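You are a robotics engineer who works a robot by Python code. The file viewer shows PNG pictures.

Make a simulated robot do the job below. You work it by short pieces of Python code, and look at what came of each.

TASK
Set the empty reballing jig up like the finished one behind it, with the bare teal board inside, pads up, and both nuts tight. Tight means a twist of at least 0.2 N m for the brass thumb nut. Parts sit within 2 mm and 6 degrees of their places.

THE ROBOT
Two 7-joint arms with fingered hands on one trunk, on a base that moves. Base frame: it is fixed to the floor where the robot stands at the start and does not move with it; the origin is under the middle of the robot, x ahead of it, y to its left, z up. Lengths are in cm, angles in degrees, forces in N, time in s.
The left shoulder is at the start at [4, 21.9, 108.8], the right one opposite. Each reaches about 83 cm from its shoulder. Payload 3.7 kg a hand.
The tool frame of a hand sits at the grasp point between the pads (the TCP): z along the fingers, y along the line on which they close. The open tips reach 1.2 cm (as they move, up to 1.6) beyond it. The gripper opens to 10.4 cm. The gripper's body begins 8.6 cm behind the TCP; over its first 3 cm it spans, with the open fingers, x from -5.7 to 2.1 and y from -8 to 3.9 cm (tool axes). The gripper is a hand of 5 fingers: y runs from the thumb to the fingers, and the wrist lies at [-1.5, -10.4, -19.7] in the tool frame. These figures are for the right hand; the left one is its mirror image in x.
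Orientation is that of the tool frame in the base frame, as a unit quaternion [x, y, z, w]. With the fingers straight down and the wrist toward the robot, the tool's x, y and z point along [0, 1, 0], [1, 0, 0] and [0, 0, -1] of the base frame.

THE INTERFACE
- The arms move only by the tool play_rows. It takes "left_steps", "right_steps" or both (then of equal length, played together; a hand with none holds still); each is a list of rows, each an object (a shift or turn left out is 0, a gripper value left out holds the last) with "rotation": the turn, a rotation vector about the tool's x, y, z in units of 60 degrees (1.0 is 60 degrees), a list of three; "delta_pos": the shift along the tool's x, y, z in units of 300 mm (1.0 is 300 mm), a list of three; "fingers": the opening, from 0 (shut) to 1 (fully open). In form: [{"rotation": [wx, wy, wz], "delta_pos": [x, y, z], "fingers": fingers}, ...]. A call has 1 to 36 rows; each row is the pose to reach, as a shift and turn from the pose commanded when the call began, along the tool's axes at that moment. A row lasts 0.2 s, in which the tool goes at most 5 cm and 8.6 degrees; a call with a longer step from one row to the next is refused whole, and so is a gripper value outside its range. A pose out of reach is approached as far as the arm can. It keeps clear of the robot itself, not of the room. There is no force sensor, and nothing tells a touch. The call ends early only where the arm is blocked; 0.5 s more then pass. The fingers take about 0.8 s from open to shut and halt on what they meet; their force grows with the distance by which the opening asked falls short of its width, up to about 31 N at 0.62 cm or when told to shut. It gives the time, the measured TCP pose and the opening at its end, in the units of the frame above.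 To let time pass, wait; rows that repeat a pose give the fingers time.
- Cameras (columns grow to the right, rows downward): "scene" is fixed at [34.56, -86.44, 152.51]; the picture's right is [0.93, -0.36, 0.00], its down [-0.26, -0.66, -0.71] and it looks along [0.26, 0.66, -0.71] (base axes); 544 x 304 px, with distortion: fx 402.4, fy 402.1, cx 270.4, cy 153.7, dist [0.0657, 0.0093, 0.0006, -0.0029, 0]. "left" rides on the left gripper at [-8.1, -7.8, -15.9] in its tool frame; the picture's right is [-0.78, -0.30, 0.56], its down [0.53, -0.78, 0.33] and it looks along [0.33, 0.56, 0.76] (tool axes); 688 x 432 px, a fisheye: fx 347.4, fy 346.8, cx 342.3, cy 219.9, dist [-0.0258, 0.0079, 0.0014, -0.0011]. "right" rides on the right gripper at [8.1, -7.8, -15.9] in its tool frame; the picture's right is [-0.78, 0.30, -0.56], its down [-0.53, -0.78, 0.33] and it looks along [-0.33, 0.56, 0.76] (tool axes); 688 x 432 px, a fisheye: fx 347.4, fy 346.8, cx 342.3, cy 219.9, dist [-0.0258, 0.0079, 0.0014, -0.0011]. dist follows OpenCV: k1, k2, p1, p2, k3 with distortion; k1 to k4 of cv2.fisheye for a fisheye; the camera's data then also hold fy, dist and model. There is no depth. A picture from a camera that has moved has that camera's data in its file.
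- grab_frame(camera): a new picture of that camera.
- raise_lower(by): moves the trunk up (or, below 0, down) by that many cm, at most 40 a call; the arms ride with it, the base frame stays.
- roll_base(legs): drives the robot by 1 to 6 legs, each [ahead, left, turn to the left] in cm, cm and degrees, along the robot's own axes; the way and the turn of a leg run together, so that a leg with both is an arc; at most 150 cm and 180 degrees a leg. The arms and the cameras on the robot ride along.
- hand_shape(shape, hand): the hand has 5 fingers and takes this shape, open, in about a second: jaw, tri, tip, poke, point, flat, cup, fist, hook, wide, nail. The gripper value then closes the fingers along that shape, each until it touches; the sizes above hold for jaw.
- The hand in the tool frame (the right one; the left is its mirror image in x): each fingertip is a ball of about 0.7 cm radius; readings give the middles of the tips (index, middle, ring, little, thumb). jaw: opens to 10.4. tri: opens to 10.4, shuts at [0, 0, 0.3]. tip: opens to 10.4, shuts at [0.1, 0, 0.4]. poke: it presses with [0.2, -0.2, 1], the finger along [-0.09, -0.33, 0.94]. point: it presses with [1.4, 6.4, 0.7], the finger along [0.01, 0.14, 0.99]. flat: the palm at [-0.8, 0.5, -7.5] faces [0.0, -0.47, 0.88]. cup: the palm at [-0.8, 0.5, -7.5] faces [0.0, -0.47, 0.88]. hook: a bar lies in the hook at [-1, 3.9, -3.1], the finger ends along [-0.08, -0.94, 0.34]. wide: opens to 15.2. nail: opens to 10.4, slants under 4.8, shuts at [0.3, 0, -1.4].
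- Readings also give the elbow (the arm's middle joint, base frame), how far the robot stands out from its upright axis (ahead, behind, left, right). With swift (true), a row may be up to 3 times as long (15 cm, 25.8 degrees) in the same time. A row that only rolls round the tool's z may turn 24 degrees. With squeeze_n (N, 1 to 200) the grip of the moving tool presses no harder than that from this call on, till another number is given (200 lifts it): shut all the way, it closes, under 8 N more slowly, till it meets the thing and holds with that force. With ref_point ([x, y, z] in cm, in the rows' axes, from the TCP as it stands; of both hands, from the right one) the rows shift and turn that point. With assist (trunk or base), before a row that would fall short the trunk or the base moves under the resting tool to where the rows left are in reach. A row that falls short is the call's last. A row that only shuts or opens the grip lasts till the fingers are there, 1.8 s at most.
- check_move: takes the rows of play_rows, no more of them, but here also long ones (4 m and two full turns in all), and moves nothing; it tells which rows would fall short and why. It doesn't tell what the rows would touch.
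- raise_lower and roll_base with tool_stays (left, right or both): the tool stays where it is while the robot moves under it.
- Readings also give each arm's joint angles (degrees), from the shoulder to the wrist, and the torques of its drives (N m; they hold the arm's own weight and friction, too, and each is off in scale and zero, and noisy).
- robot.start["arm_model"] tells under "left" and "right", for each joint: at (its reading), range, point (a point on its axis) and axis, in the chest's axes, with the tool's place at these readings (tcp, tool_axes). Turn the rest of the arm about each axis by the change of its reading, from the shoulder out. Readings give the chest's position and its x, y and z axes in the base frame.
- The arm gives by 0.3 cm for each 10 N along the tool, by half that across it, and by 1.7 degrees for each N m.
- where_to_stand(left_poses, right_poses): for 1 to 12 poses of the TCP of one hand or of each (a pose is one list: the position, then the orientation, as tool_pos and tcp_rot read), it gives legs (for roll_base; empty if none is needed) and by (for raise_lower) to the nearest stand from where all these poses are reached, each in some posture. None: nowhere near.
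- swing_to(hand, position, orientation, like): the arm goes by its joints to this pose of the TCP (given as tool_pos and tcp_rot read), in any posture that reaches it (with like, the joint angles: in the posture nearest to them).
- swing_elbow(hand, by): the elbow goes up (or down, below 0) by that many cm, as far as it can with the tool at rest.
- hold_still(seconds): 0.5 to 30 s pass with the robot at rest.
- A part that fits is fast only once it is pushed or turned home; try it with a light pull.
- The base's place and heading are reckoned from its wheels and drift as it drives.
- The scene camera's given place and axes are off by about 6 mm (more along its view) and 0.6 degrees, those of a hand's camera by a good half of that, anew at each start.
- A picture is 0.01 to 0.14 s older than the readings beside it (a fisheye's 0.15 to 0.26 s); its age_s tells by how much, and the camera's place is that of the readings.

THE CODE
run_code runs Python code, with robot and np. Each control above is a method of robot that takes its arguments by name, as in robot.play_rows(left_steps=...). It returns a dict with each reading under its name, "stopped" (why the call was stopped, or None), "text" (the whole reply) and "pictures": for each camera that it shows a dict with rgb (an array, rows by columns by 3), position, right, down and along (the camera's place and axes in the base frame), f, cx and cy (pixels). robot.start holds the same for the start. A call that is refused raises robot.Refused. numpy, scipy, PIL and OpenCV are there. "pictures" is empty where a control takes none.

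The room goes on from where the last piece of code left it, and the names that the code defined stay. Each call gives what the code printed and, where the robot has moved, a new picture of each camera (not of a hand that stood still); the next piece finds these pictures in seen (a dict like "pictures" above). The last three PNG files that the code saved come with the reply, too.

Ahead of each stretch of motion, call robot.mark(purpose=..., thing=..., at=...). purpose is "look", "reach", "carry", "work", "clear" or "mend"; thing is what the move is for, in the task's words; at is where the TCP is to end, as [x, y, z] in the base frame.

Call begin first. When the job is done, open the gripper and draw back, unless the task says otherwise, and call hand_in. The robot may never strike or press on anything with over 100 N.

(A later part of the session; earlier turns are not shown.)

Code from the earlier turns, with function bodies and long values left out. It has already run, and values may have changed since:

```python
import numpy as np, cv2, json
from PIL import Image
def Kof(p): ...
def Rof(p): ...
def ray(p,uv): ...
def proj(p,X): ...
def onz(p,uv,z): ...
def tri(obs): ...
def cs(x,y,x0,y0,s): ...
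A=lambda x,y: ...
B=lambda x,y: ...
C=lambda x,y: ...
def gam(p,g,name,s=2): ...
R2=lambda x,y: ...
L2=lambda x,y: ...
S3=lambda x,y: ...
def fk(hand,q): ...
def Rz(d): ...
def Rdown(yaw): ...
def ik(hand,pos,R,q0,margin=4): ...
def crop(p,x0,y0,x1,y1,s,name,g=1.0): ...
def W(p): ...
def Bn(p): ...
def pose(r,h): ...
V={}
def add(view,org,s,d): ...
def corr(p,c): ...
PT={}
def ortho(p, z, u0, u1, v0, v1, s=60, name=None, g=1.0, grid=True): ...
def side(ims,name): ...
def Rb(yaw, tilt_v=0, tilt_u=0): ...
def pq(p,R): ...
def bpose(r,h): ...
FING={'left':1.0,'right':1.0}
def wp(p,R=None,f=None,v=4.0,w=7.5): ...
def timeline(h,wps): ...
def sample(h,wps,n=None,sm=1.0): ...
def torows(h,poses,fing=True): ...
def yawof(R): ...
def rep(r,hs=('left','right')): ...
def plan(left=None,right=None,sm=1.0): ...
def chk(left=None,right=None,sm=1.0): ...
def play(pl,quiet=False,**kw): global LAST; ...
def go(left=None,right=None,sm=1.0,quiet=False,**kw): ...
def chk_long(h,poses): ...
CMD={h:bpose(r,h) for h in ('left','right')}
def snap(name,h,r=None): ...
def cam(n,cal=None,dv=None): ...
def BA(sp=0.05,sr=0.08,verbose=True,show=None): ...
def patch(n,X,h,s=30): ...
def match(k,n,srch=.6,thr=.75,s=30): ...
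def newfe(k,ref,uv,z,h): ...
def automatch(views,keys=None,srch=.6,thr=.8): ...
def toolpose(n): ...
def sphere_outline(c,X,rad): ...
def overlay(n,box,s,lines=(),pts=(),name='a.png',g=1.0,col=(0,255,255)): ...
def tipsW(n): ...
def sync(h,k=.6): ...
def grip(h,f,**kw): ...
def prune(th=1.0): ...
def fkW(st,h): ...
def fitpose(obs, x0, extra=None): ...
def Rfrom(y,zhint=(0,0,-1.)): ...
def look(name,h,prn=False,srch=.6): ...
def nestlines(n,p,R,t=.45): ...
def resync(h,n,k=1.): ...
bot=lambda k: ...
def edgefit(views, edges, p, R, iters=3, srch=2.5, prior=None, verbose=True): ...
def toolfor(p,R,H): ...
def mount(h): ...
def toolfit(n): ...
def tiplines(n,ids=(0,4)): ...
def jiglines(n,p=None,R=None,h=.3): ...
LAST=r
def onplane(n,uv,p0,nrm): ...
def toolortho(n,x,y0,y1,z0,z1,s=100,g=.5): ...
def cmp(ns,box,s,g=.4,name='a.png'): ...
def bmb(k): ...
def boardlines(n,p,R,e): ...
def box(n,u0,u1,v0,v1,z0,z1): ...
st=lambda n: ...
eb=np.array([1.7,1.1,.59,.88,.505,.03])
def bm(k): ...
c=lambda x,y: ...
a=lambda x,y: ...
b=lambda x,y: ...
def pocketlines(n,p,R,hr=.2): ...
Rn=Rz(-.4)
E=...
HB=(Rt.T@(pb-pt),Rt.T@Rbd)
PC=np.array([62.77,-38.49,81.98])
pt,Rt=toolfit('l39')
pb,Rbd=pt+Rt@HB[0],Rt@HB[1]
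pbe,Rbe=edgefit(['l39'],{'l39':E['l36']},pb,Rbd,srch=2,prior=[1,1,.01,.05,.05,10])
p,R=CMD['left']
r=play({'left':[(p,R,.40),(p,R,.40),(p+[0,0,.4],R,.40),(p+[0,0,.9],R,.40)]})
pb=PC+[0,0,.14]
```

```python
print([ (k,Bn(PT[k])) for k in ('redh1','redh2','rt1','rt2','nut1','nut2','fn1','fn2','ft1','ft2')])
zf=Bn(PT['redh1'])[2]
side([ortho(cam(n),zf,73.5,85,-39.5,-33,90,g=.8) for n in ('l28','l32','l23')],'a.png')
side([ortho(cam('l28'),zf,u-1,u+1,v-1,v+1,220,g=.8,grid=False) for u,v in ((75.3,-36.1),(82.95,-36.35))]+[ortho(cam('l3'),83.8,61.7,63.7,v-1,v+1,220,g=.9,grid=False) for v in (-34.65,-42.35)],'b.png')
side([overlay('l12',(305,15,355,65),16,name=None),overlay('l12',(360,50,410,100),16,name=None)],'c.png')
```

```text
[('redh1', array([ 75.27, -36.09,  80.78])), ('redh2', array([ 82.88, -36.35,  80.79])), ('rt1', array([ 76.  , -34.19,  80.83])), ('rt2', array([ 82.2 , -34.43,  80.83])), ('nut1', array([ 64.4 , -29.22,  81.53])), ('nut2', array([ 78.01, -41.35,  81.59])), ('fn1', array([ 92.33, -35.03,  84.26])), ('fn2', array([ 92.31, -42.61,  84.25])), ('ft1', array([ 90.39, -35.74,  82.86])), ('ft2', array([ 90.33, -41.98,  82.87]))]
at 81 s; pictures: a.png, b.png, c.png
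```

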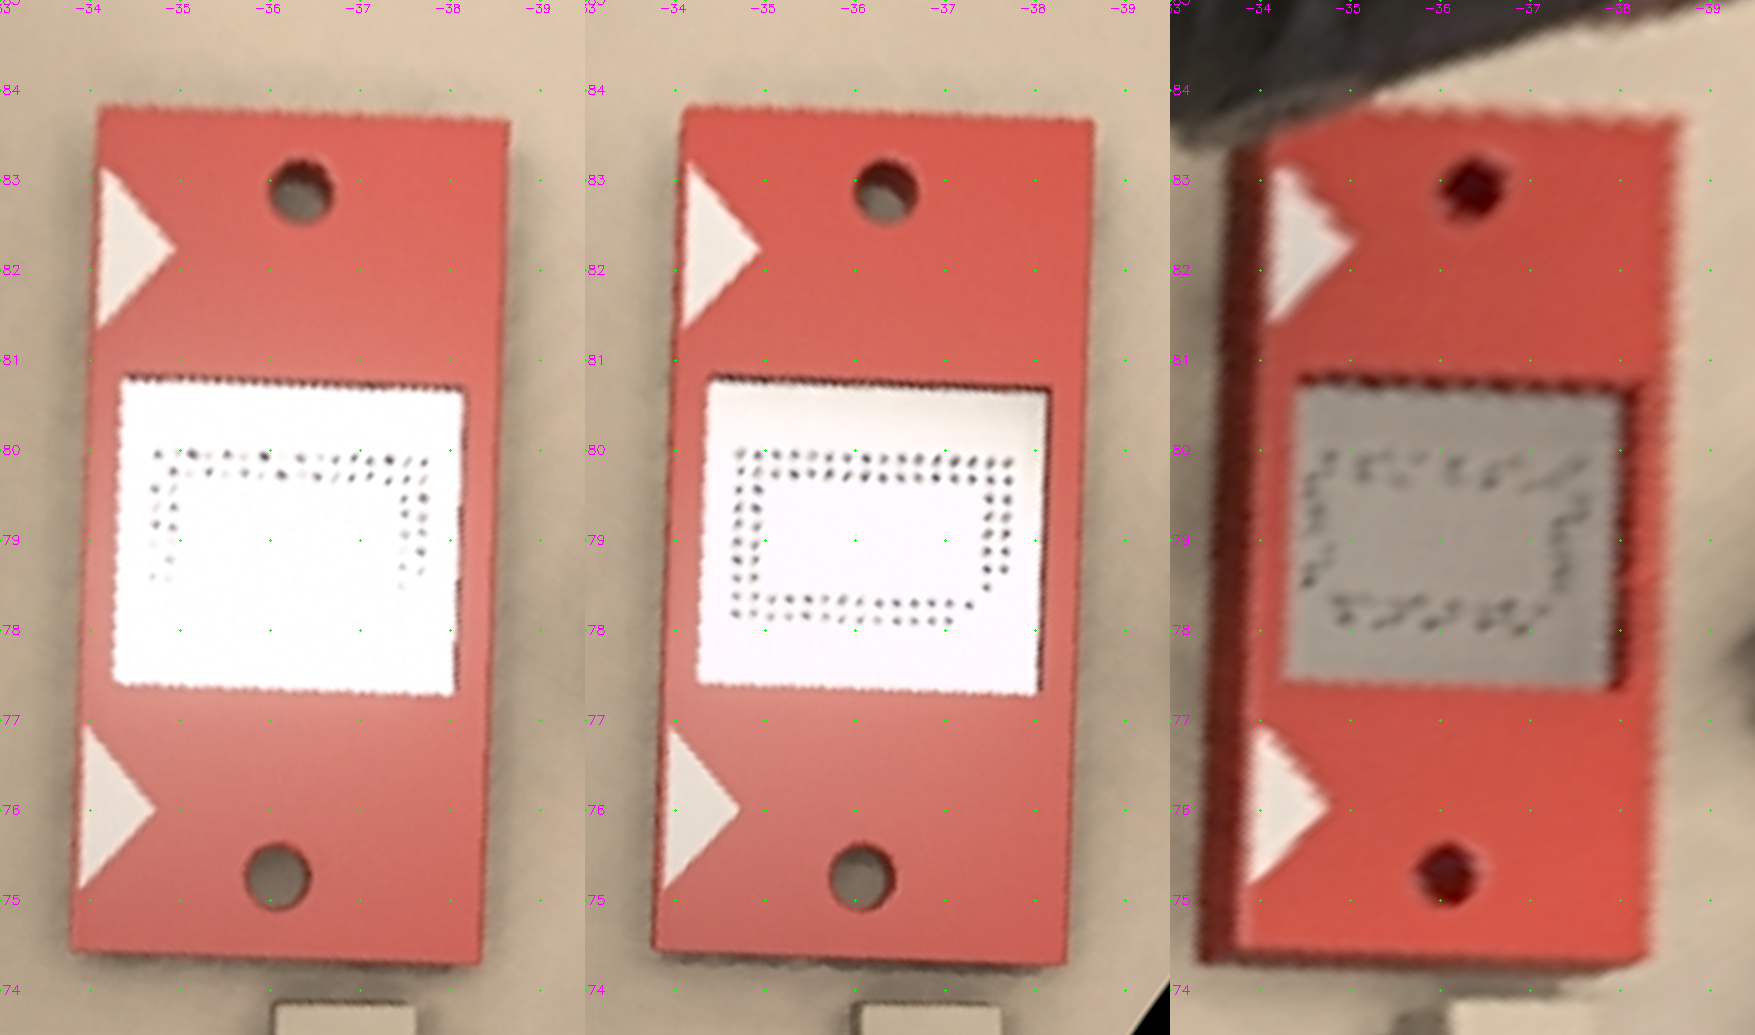

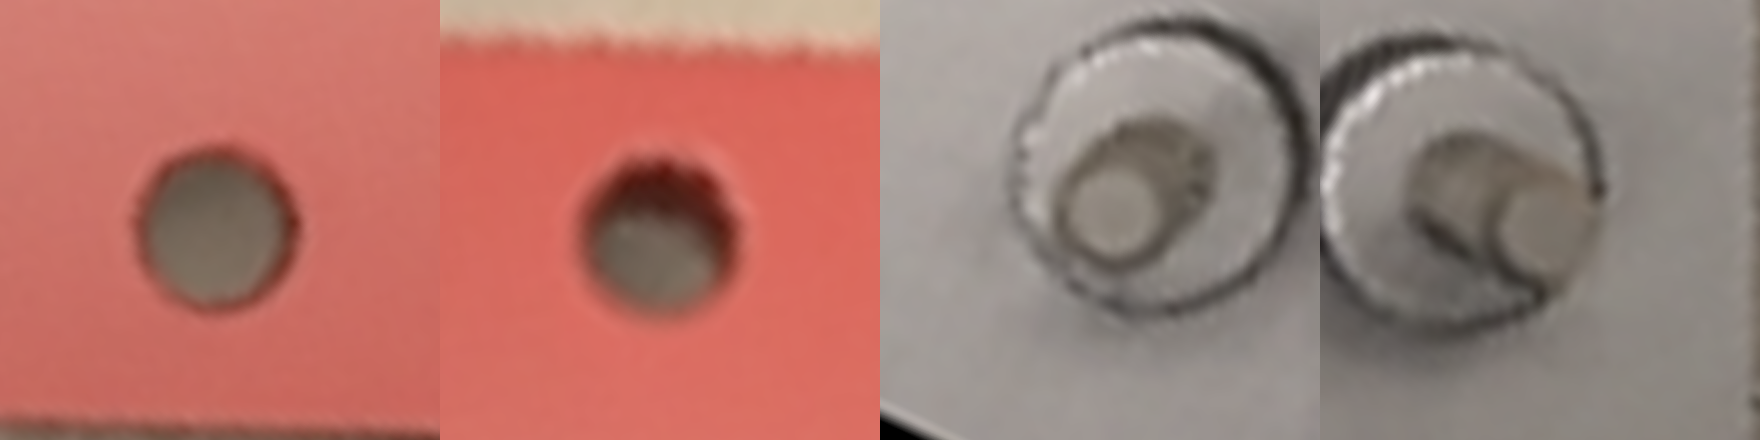

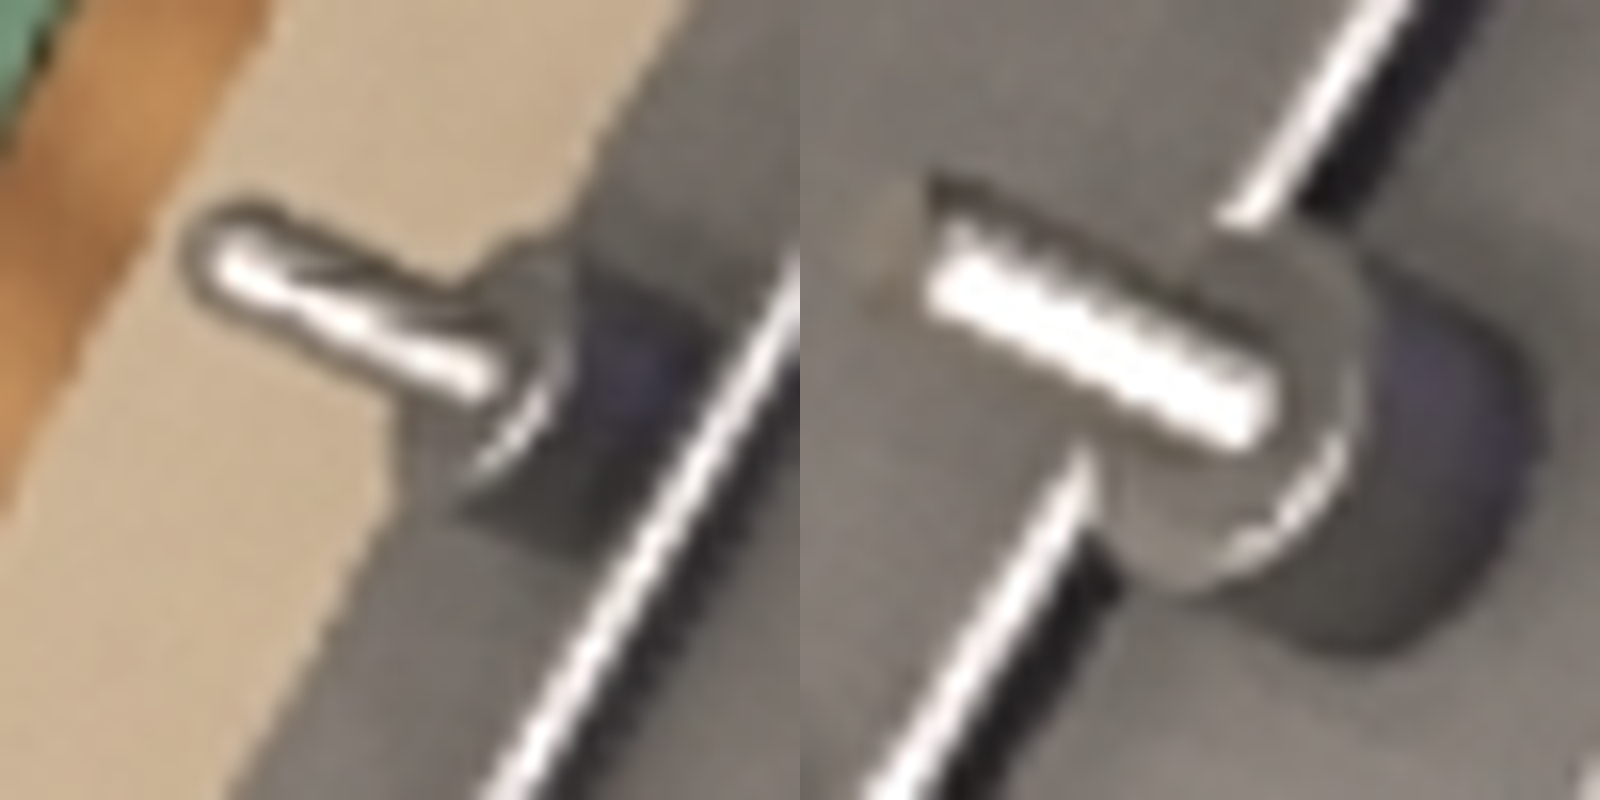

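```python
zn=81.56
side([ortho(cam(n),zn,73,83,-47,-37,80,g=.8) for n in ('l13','r40')],'a.png')
side([overlay('l12',(410,122,482,194),11,name=None,g=.7),overlay('l23',(560,0,632,72),11,name=None,g=.7)],'b.png')
side([overlay('l29',(350,15,415,80),12,name=None,g=.7),overlay('l20',(285,50,350,115),12,name=None,g=.6)],'c.png')
```

```text
at 81 s; pictures: a.png, b.png, c.png
```

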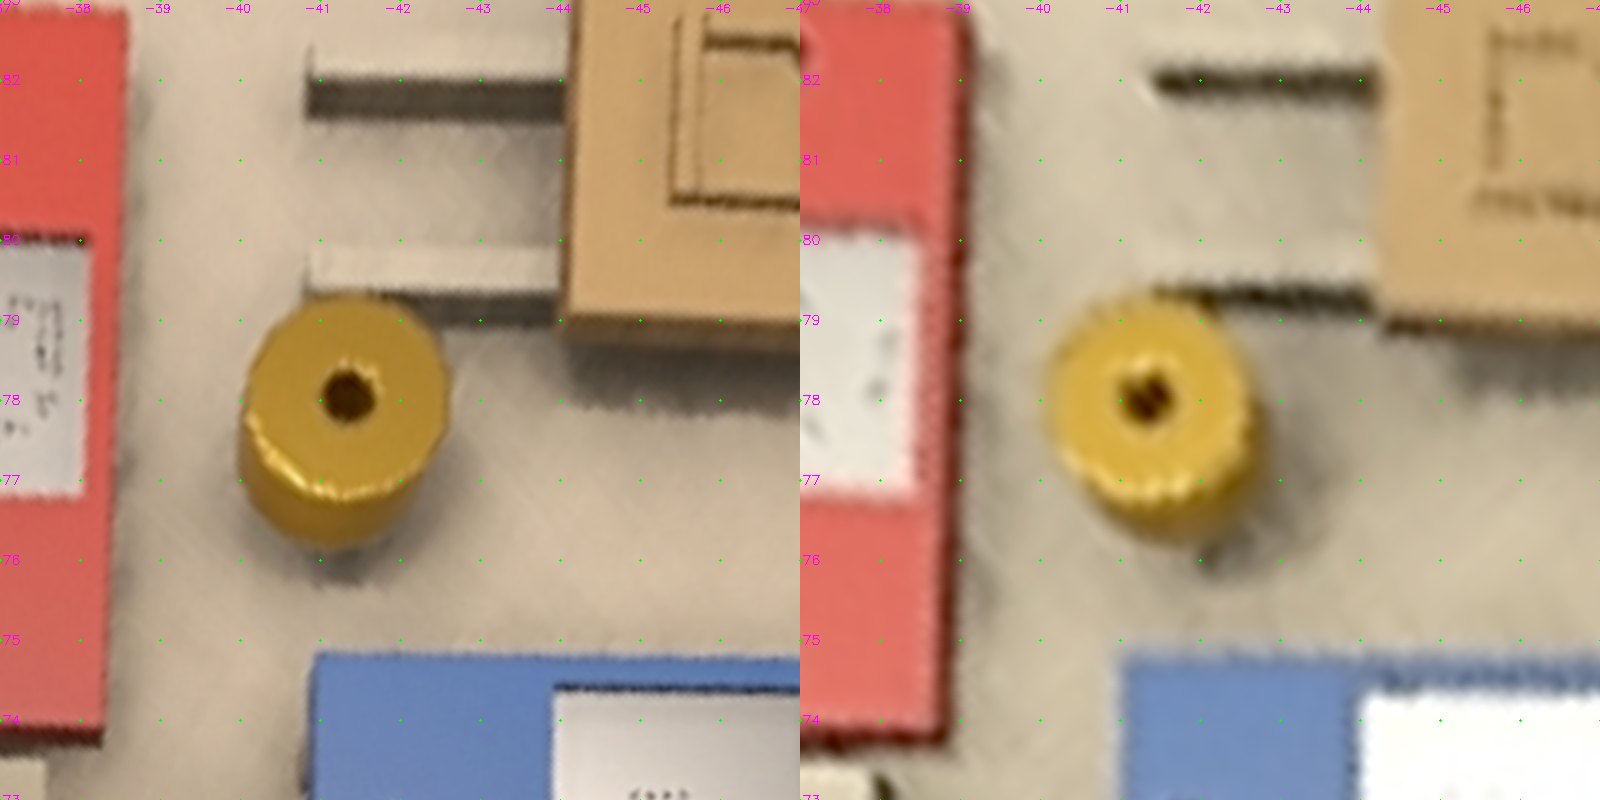

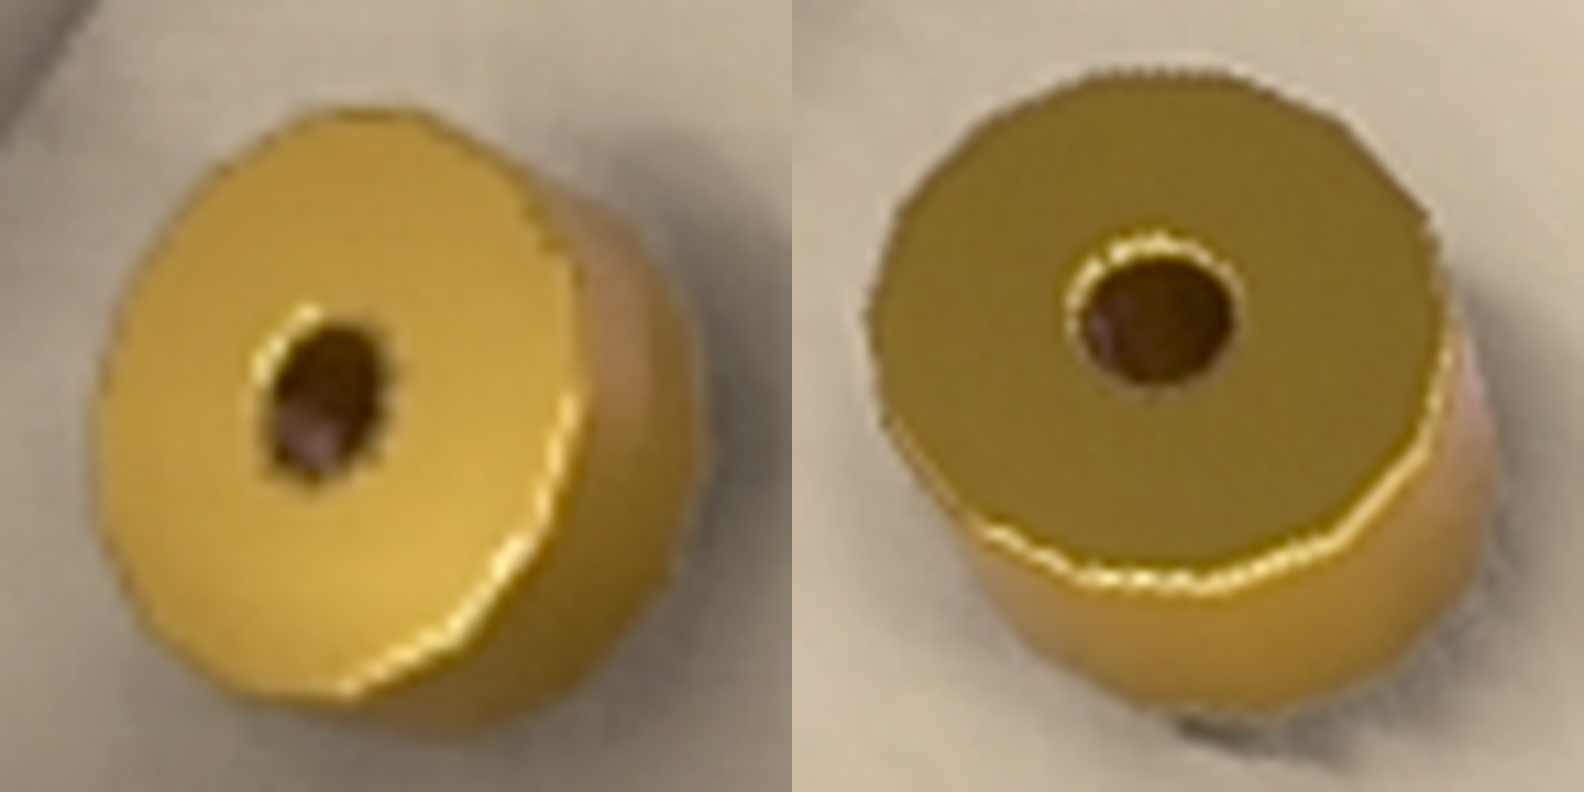

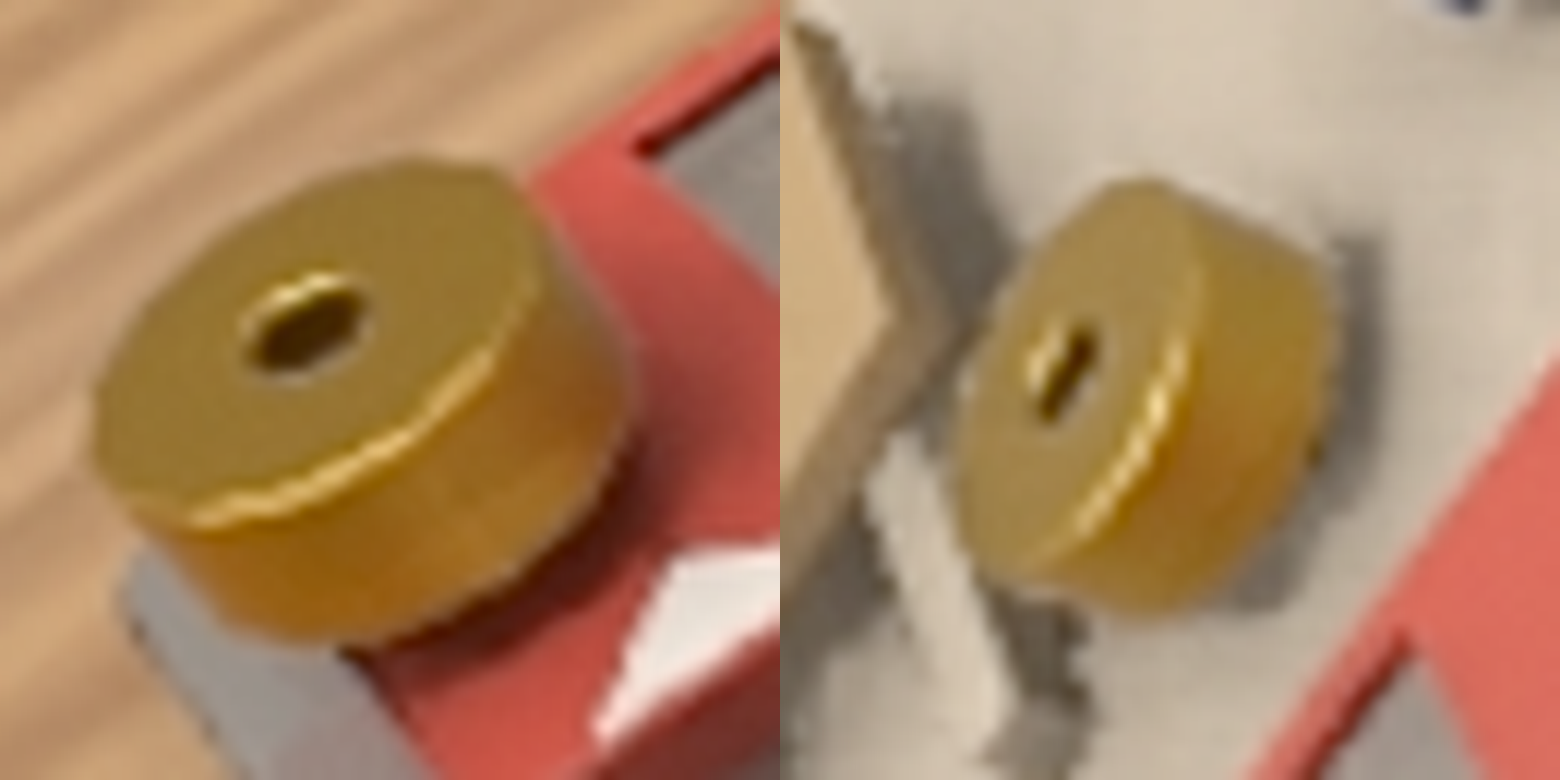

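```python
CH=Bn(np.array([19.05,-32.45,108.7])); print(CH)
qn=np.array(LAST['right_joint angles'])
def ikb(h,p,R,q0): return ik(h,np.array(p)-CH,R,np.array(q0,float))
tp=np.array([77.,-43.,91.])
for q0 in ([55,35,-48,88,74,-70,-23],[60,50,-55,88,74,-70,-23]):
    q1,e=ikb('right',tp,Rb(55),q0); print(q1,e)
    for s in np.linspace(0,1,9):
        p,R,P,_=fk('right',qn+s*(q1-qn)); print('  ',p+CH,'elbow',P[3]+CH,'wrist',P[5]+CH,'z',R[:,2])
CMD['right']=toolfit('r40')
chk_long('right',[([77,-43,91],Rb(55)),([78,-41.4,81.5],Rb(55)),([70,-48,90],Rb(90)),([62.7,-42.3,85],Rb(140)),([62.7,-42.3,85],Rb(60)),([62.7,-42.3,85],Rb(-20)),([64.4,-29.2,90],Rb(60))])
```

```text
[ 24.69 -28.39 108.7 ]
[ 62.07  39.65 -45.15  96.4   76.68 -80.24 -10.5 ] 7.407398450137282e-05
   [ 57.52 -64.42 109.17] elbow [ 23.52 -79.87 118.63] wrist [ 47.15 -65.86 128.95] z [-0. -0. -1.]
   [ 60.11 -65.03 107.28] elbow [ 26.21 -81.23 114.67] wrist [ 49.69 -68.45 126.79] z [ 0.01  0.06 -1.  ]
   [ 62.9  -64.77 104.92] elbow [ 29.39 -81.79 110.91] wrist [ 52.75 -69.97 124.17] z [ 0.01  0.1  -0.99]
   [ 65.82 -63.5  102.28] elbow [ 32.95 -81.55 107.47] wrist [ 56.23 -70.26 121.33] z [-0.    0.13 -0.99]
   [ 68.72 -61.17  99.56] elbow [ 36.77 -80.51 104.48] wrist [ 59.94 -69.21 118.5 ] z [-0.02  0.14 -0.99]
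   [ 71.44 -57.81  96.95] elbow [ 40.7  -78.71 102.02] wrist [ 63.65 -66.81 115.9 ] z [-0.03  0.13 -0.99]
   [ 73.82 -53.53  94.6 ] elbow [ 44.6  -76.18 100.14] wrist [ 67.11 -63.1  113.68] z [-0.04  0.1  -0.99]
   [ 75.7  -48.53  92.6 ] elbow [ 48.32 -73.01  98.88] wrist [ 70.05 -58.24 111.94] z [-0.03  0.06 -1.  ]
   [ 77. -43.  91.] elbow [ 51.7  -69.26  98.23] wrist [ 72.23 -52.43 110.72] z [ 0.  0. -1.]
[ 66.5   42.58 -52.39  96.4   80.41 -75.55  -9.53] 6.7678397240189e-05
   [ 57.52 -64.42 109.17] elbow [ 23.52 -79.87 118.63] wrist [ 47.15 -65.86 128.95] z [-0. -0. -1.]
   [ 60.08 -64.96 107.23] elbow [ 26.04 -81.19 114.77] wrist [ 49.67 -68.54 126.72] z [ 0.01  0.06 -1.  ]
   [ 62.86 -64.61 104.85] elbow [ 29.1  -81.78 111.15] wrist [ 52.74 -70.1  124.03] z [ 0.    0.12 -0.99]
   [ 65.77 -63.24 102.22] elbow [ 32.58 -81.62 107.91] wrist [ 56.23 -70.37 121.16] z [-0.01  0.15 -0.99]
   [ 68.67 -60.81  99.54] elbow [ 36.37 -80.71 105.16] wrist [ 59.96 -69.26 118.34] z [-0.02  0.16 -0.99]
   [ 71.38 -57.4   96.98] elbow [ 40.31 -79.08 102.98] wrist [ 63.69 -66.78 115.78] z [-0.04  0.15 -0.99]
   [ 73.75 -53.15  94.66] elbow [ 44.26 -76.78 101.43] wrist [ 67.14 -63.03 113.62] z [-0.04  0.12 -0.99]
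   [ 75.65 -48.27  92.66] elbow [ 48.06 -73.86 100.52] wrist [ 70.07 -58.16 111.93] z [-0.03  0.07 -1.  ]
   [ 77. -43.  91.] elbow [ 51.55 -70.41 100.23] wrist [ 72.23 -52.43 110.72] z [ 0.  0. -1.]
right hand would fall short: row 2, 6, 7 (row 2: joint 1, 2 at its end (1 is at the shoulder); short by 0.8 cm and 0.0 degrees; another posture of the arm reaches the last pose; with assist the robot looks for a place from which the rows are in reach)
at 81 s; pictures: scene
```

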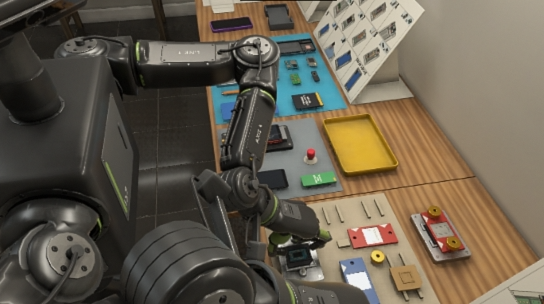

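```python
import inspect
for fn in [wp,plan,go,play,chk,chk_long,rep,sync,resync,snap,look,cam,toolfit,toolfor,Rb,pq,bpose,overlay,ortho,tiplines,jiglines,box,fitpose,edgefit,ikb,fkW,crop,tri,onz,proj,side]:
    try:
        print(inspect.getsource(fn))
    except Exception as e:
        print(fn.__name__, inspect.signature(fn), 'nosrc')
print(CMD,FING)
print({k:v for k,v in LAST.items() if k not in('pictures',)})
```

```text
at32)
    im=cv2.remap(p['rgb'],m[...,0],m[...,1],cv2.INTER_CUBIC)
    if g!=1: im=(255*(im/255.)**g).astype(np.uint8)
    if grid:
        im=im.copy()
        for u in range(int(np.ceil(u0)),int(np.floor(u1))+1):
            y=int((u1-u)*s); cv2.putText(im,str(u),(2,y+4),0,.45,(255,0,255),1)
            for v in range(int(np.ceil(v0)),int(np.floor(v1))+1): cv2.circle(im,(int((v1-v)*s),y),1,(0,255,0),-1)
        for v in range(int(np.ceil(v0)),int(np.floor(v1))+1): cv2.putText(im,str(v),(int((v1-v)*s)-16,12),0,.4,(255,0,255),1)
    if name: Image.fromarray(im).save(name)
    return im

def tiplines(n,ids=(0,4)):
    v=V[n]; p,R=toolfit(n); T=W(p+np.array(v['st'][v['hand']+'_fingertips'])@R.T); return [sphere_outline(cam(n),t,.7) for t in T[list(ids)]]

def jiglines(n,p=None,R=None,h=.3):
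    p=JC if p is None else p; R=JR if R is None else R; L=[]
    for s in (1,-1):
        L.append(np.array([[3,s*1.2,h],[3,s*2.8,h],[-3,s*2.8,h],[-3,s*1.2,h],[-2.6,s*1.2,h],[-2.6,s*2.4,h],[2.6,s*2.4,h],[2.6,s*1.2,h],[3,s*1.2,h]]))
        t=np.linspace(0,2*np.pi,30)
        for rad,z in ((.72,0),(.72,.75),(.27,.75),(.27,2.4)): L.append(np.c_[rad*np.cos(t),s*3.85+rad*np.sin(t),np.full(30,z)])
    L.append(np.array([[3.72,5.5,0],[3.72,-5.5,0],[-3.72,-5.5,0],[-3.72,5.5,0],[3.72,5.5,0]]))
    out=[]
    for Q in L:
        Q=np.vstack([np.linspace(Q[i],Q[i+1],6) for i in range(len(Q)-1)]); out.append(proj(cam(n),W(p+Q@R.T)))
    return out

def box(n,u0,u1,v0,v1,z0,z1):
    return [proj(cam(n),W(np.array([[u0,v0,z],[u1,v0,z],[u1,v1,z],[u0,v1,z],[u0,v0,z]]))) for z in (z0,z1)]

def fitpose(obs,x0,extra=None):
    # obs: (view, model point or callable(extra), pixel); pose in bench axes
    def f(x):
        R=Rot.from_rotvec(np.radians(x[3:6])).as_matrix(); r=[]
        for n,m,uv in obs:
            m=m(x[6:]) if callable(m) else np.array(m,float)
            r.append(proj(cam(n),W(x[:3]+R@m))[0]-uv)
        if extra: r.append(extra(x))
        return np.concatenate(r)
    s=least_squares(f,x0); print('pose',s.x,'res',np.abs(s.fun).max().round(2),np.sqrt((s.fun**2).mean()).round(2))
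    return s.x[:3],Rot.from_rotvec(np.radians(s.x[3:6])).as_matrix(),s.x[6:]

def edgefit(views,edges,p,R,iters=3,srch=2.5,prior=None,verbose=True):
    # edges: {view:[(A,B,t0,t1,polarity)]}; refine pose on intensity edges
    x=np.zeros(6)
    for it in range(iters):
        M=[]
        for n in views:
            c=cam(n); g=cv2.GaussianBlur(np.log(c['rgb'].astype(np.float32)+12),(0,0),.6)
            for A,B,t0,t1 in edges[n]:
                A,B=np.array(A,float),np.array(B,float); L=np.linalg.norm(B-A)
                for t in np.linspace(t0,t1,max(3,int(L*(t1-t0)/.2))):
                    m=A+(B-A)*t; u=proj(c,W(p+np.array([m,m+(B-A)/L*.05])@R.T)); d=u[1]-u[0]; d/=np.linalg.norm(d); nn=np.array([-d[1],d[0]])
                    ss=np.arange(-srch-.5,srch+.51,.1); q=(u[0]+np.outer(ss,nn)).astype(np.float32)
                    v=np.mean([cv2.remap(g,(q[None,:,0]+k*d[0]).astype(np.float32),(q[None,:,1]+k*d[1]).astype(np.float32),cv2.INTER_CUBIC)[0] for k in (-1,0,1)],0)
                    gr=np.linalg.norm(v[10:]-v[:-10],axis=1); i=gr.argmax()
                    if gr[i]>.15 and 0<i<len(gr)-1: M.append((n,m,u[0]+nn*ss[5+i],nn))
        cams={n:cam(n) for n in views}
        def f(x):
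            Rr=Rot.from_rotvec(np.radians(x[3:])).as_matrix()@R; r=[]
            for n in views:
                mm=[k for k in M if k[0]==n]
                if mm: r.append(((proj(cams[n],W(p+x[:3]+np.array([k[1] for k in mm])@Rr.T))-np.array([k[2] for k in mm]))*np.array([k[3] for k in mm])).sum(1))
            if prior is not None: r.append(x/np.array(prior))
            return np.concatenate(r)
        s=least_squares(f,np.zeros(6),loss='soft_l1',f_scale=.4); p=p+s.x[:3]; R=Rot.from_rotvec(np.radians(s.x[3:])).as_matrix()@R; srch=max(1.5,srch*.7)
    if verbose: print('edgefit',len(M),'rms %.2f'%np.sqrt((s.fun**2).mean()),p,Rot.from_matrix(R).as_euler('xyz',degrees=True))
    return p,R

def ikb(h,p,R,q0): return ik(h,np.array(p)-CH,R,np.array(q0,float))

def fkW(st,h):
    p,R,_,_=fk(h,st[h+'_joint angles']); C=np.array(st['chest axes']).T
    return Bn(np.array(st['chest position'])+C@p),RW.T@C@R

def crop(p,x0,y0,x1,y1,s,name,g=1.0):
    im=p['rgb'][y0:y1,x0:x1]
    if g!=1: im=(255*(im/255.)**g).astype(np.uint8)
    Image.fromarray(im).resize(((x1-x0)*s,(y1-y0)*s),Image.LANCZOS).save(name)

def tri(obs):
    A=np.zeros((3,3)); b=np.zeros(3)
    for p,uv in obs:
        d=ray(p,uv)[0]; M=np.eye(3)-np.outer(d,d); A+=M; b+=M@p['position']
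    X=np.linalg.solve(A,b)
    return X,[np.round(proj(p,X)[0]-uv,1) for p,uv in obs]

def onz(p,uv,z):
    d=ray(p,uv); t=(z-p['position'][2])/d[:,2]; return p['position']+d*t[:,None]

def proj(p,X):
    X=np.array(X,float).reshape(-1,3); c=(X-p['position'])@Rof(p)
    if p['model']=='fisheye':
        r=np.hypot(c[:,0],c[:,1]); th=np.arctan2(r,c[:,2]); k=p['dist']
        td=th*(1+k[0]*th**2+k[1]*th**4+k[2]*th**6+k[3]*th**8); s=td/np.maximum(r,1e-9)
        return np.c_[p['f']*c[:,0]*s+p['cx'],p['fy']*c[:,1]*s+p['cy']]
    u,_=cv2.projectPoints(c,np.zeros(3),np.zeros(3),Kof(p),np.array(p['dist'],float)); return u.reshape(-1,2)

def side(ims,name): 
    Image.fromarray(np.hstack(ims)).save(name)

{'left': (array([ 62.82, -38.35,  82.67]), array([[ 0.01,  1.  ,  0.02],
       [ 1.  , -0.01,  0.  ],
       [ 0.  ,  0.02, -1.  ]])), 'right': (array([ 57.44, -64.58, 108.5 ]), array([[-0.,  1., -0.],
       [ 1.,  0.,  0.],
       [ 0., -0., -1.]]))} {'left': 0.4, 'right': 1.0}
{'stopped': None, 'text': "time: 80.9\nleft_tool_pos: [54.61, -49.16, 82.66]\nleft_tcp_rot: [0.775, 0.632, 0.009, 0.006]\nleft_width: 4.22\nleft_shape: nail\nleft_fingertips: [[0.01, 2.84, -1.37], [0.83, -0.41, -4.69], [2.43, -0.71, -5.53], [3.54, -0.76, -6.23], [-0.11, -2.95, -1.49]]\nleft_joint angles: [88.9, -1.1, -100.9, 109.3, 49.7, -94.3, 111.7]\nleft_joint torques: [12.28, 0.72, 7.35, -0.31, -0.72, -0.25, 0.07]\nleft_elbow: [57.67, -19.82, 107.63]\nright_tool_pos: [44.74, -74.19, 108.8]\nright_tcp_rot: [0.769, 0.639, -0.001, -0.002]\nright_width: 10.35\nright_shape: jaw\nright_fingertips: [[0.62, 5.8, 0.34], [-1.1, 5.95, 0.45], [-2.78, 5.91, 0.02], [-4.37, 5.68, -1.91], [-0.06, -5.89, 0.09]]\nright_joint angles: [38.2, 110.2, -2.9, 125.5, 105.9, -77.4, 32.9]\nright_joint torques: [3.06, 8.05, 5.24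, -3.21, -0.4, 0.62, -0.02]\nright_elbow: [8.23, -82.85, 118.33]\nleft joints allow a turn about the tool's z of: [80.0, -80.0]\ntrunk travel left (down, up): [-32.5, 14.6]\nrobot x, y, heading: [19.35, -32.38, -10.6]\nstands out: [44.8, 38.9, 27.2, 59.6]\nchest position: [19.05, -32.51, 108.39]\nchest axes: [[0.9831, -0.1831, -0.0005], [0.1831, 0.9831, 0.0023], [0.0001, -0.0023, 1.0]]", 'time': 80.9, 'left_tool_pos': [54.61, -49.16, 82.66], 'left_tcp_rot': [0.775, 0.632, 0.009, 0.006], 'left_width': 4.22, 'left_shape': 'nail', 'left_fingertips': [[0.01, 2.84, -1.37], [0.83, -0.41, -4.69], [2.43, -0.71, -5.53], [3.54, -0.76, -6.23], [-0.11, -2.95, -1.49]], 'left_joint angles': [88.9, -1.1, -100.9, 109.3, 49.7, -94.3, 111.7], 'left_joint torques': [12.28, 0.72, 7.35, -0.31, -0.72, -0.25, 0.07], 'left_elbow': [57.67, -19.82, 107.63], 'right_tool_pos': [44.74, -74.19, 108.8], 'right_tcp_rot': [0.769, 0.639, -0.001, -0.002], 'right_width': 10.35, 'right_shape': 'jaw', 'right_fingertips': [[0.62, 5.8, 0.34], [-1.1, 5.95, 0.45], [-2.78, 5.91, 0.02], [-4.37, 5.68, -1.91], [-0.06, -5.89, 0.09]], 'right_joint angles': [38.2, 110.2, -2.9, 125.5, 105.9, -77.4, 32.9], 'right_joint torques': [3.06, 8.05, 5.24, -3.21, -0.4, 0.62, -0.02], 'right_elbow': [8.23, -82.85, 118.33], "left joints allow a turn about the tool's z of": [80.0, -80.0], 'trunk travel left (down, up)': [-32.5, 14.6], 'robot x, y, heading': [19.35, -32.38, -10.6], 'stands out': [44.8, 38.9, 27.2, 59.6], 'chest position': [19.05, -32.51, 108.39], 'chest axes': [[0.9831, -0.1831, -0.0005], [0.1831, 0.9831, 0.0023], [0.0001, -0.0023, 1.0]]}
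at 81 s; pictures: none, as the robot has not moved
```

```python
r=robot.grab_frame(camera='scene')
p=r['pictures']['scene']
Image.fromarray(p['rgb']).resize((1088,608),Image.LANCZOS).save('sc.png')
Image.fromarray(V['l40']['rgb']).resize((1376,864),Image.LANCZOS).save('l.png')
Image.fromarray(V['r40']['rgb']).resize((1376,864),Image.LANCZOS).save('r.png')
print(PT.keys())
```

```text
Traceback (most recent call last):
  File "code88", line 4, in <module>
    Image.fromarray(V['l40']['rgb']).resize((1376,864),Image.LANCZOS).save('l.png')
                    ~~~~~~~~^^^^^^^
KeyError: 'rgb'
at 81 s; pictures: sc.png
```

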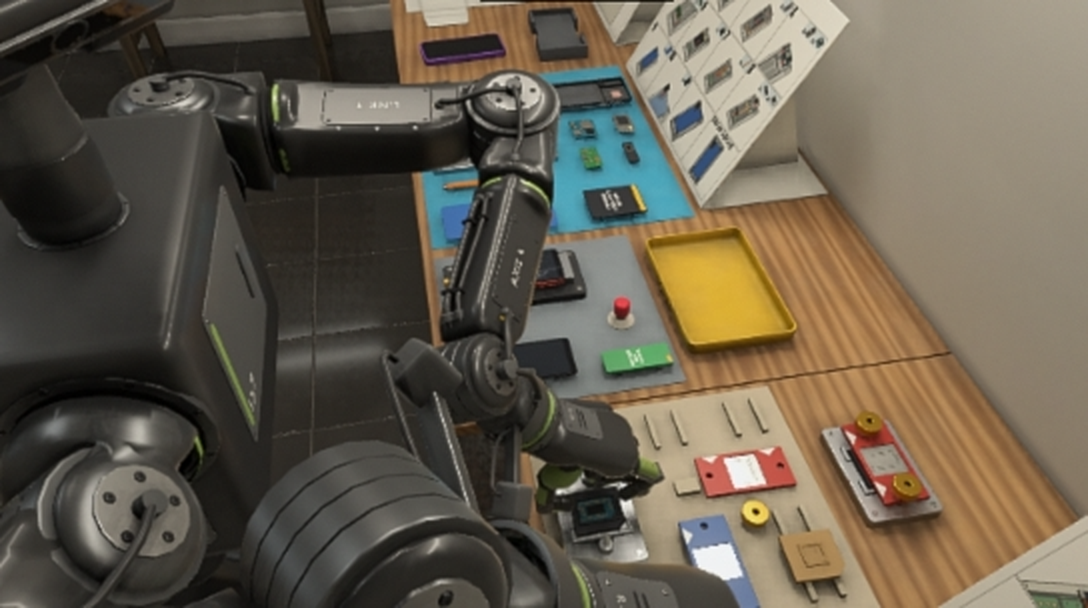

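```python
Image.fromarray(V['l40']['p']['rgb']).resize((1376,864),Image.LANCZOS).save('l.png')
Image.fromarray(V['r40']['p']['rgb']).resize((1376,864),Image.LANCZOS).save('r.png')
print({k:np.round(Bn(v),2).tolist() for k,v in PT.items()})
print(list(V.keys()))
```

```text
{'nut1': [64.4, -29.22, 81.53], 'nut2': [78.01, -41.35, 81.59], 'redh1': [75.27, -36.09, 80.78], 'redh2': [82.88, -36.35, 80.79], 'rt1': [76.0, -34.19, 80.83], 'rt2': [82.2, -34.43, 80.83], 'rw1': [77.4, -37.87, 80.71], 'rw2': [77.62, -34.17, 80.59], 'rFR': [83.99, -38.52, 80.48], 'fn1': [92.33, -35.03, 84.26], 'fn2': [92.31, -42.61, 84.25], 'ft1': [90.39, -35.74, 82.86], 'ft2': [90.33, -41.98, 82.87], 'board': [82.42, -28.33, 80.87], 'blueh1': [72.56, -41.84, 81.48], 'blueh2': [72.45, -49.43, 81.48], 'bt1': [70.57, -42.59, 81.5], 'bt2': [70.53, -48.83, 81.51], 'bw1': [70.97, -43.37, 81.35], 'bw2': [73.94, -47.5, 81.22], 'mat_c': [85.51, -51.89, 80.22], 'gmat': [82.9, -55.45, 80.13], 'nFL': [75.21, -27.21, 81.44], 'nCh': [75.23, -30.76, 81.43], 'jFL': [65.77, -33.76, 81.62], 'jFR': [65.66, -43.32, 81.72], 'jNR': [59.66, -43.28, 81.63], 'orange': [81.39, -46.48, 81.64], 'green': [69.94, -18.78, 81.0], 'jNL': [59.65, -33.64, 81.65], 'mat_d': [57.4, -51.6, 80.2], 'gmat2': [57.47, -54.79, 80.07], 'ring': [68.06, -60.56, 81.37], 'st1': [70.92, -31.61, 80.9], 'st2': [73.9, -31.69, 80.9], 'mat_a': [57.6, -25.2, 80.1]}
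['l0', 'r0', 'sc', 'l1', 'r1', 'l2', 'r2', 'l3', 'l4', 'l5', 'l6', 'r6', 's6', 'l7', 'l8', 'l9', 'l10', 'l11', 'r11', 's11', 'l12', 'l13', 'l14', 'l15', 'r15', 's15', 'l16', 'r16', 'l17', 'l18', 'r18', 'l19', 'r19', 's19', 'l20', 'l21', 'l22', 'l23', 'r23', 's23', 'l24', 'r24', 's24', 'l25', 'r25', 's25', 'l26', 'l27', 'r27', 's27', 'l28', 'r28', 'l29', 'l30', 'r30', 'l31', 'r31', 'l32', 'r32', 'l33', 'r33', 'l34', 'l35', 'l36', 'r36', 'l37', 'l38', 'l39', 'l40', 'r40']
at 81 s; pictures: l.png, r.png
```

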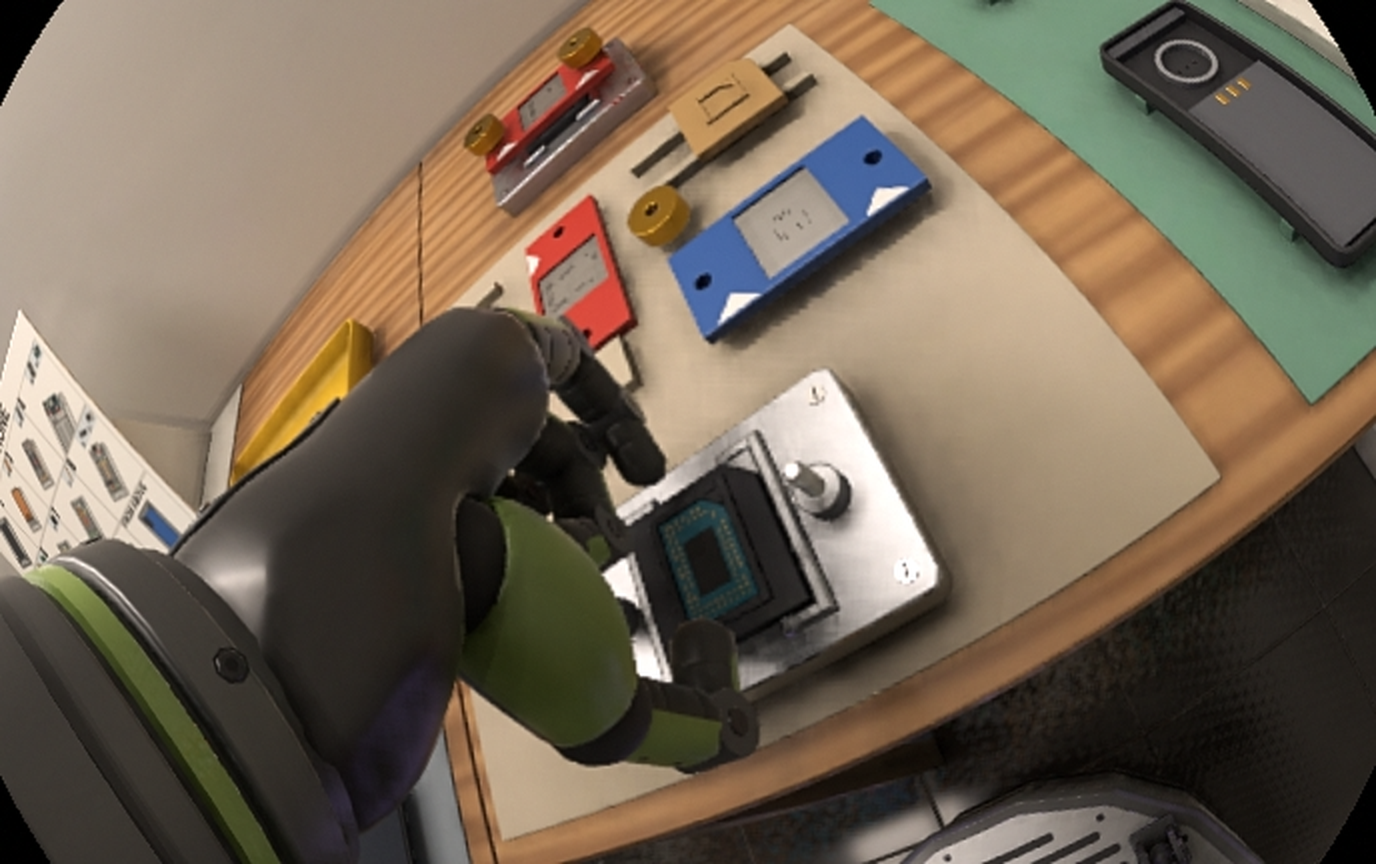

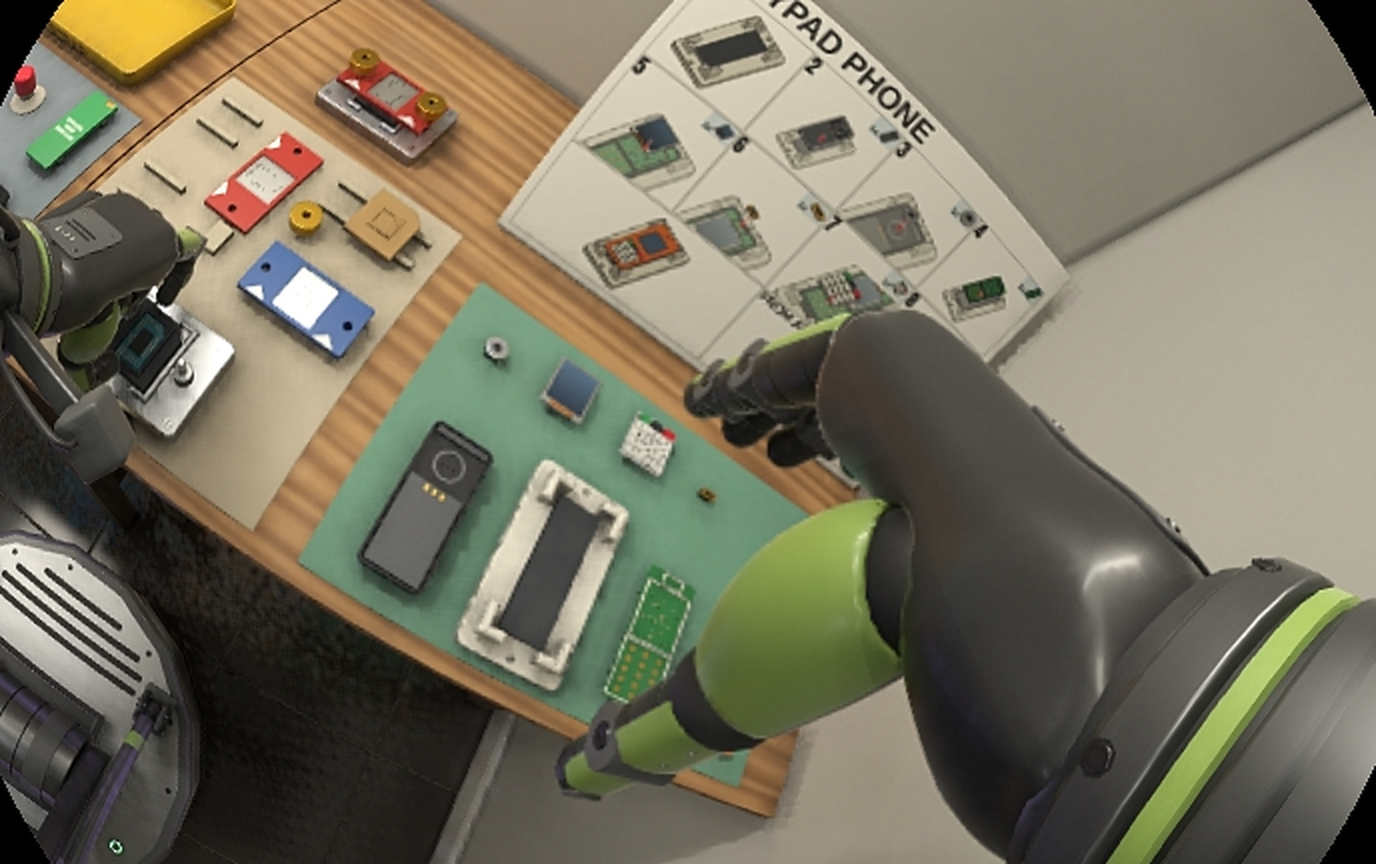

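```python
p0,R0=CMD['left']
Lw=[wp([p0[0],p0[1],86.5],R0,None,v=2.5), wp([66,-35,89],Rb(-25),.44), wp([77,-25,89],Rb(-90),.49)]
chk(left=Lw)
```

```text
15 rows: every row is in reach
left fingertips at the last pose, as now bent (base frame): [[70.4, -41.4, 90.5], [71.9, -38.4, 93.7], [73.6, -38.4, 94.5], [74.7, -38.5, 95.2], [71.5, -35.8, 90.5]]
at 81 s; pictures: scene
```

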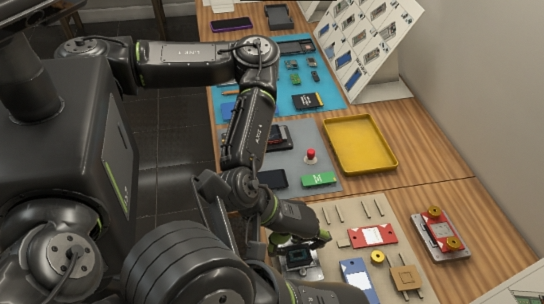

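```python
Lw=[wp([p0[0],p0[1],85.5],R0,None,v=2.5), wp([66,-35,87.5],Rb(-25),.44), wp([77.5,-25,87.5],Rb(-91),.49)]
robot.mark(purpose='reach',thing='red stencil frame',at=list(W([77.5,-25,87.5])))
r=go(left=Lw)
look('l41','left'); look('r41','right'); look('s41','scene')
Image.fromarray(V['l41']['p']['rgb']).resize((1376,864),Image.LANCZOS).save('l.png')
Image.fromarray(V['r41']['p']['rgb']).resize((1376,864),Image.LANCZOS).save('r.png')
```

```text
t 84.4 stopped None
left [ 77.55 -25.17  87.59] err [ 0.05 -0.17  0.09] [-0.09 -0.2  -0.28] yaw -91.9 w 5.03 
  q [86.5, 26.4, -87.1, 73.8, 115.3, -64.0, -51.4] tq [15.29, 0.97, 7.57, -0.12, 0.45, 0.52, 0.08] 
  tips [[-0.09, 3.13, -1.21], [0.83, -0.41, -4.69], [2.43, -0.71, -5.53], [3.54, -0.76, -6.23], [-0.05, -3.23, -1.35]]
l41 10; 

l41 tool [ 77.45 -25.13  87.54] dv [-0.04  0.02  0.05 -0.09 -0.01 -0.14]
r41 19; 
drop r41 jFL 1.1; 
r41 tool [ 57.57 -64.58 108.5 ] dv [-0.01 -0.05 -0.04  0.03 -0.02  0.07]
s41 12;
at 84 s; pictures: scene, left, l.png, r.png
```

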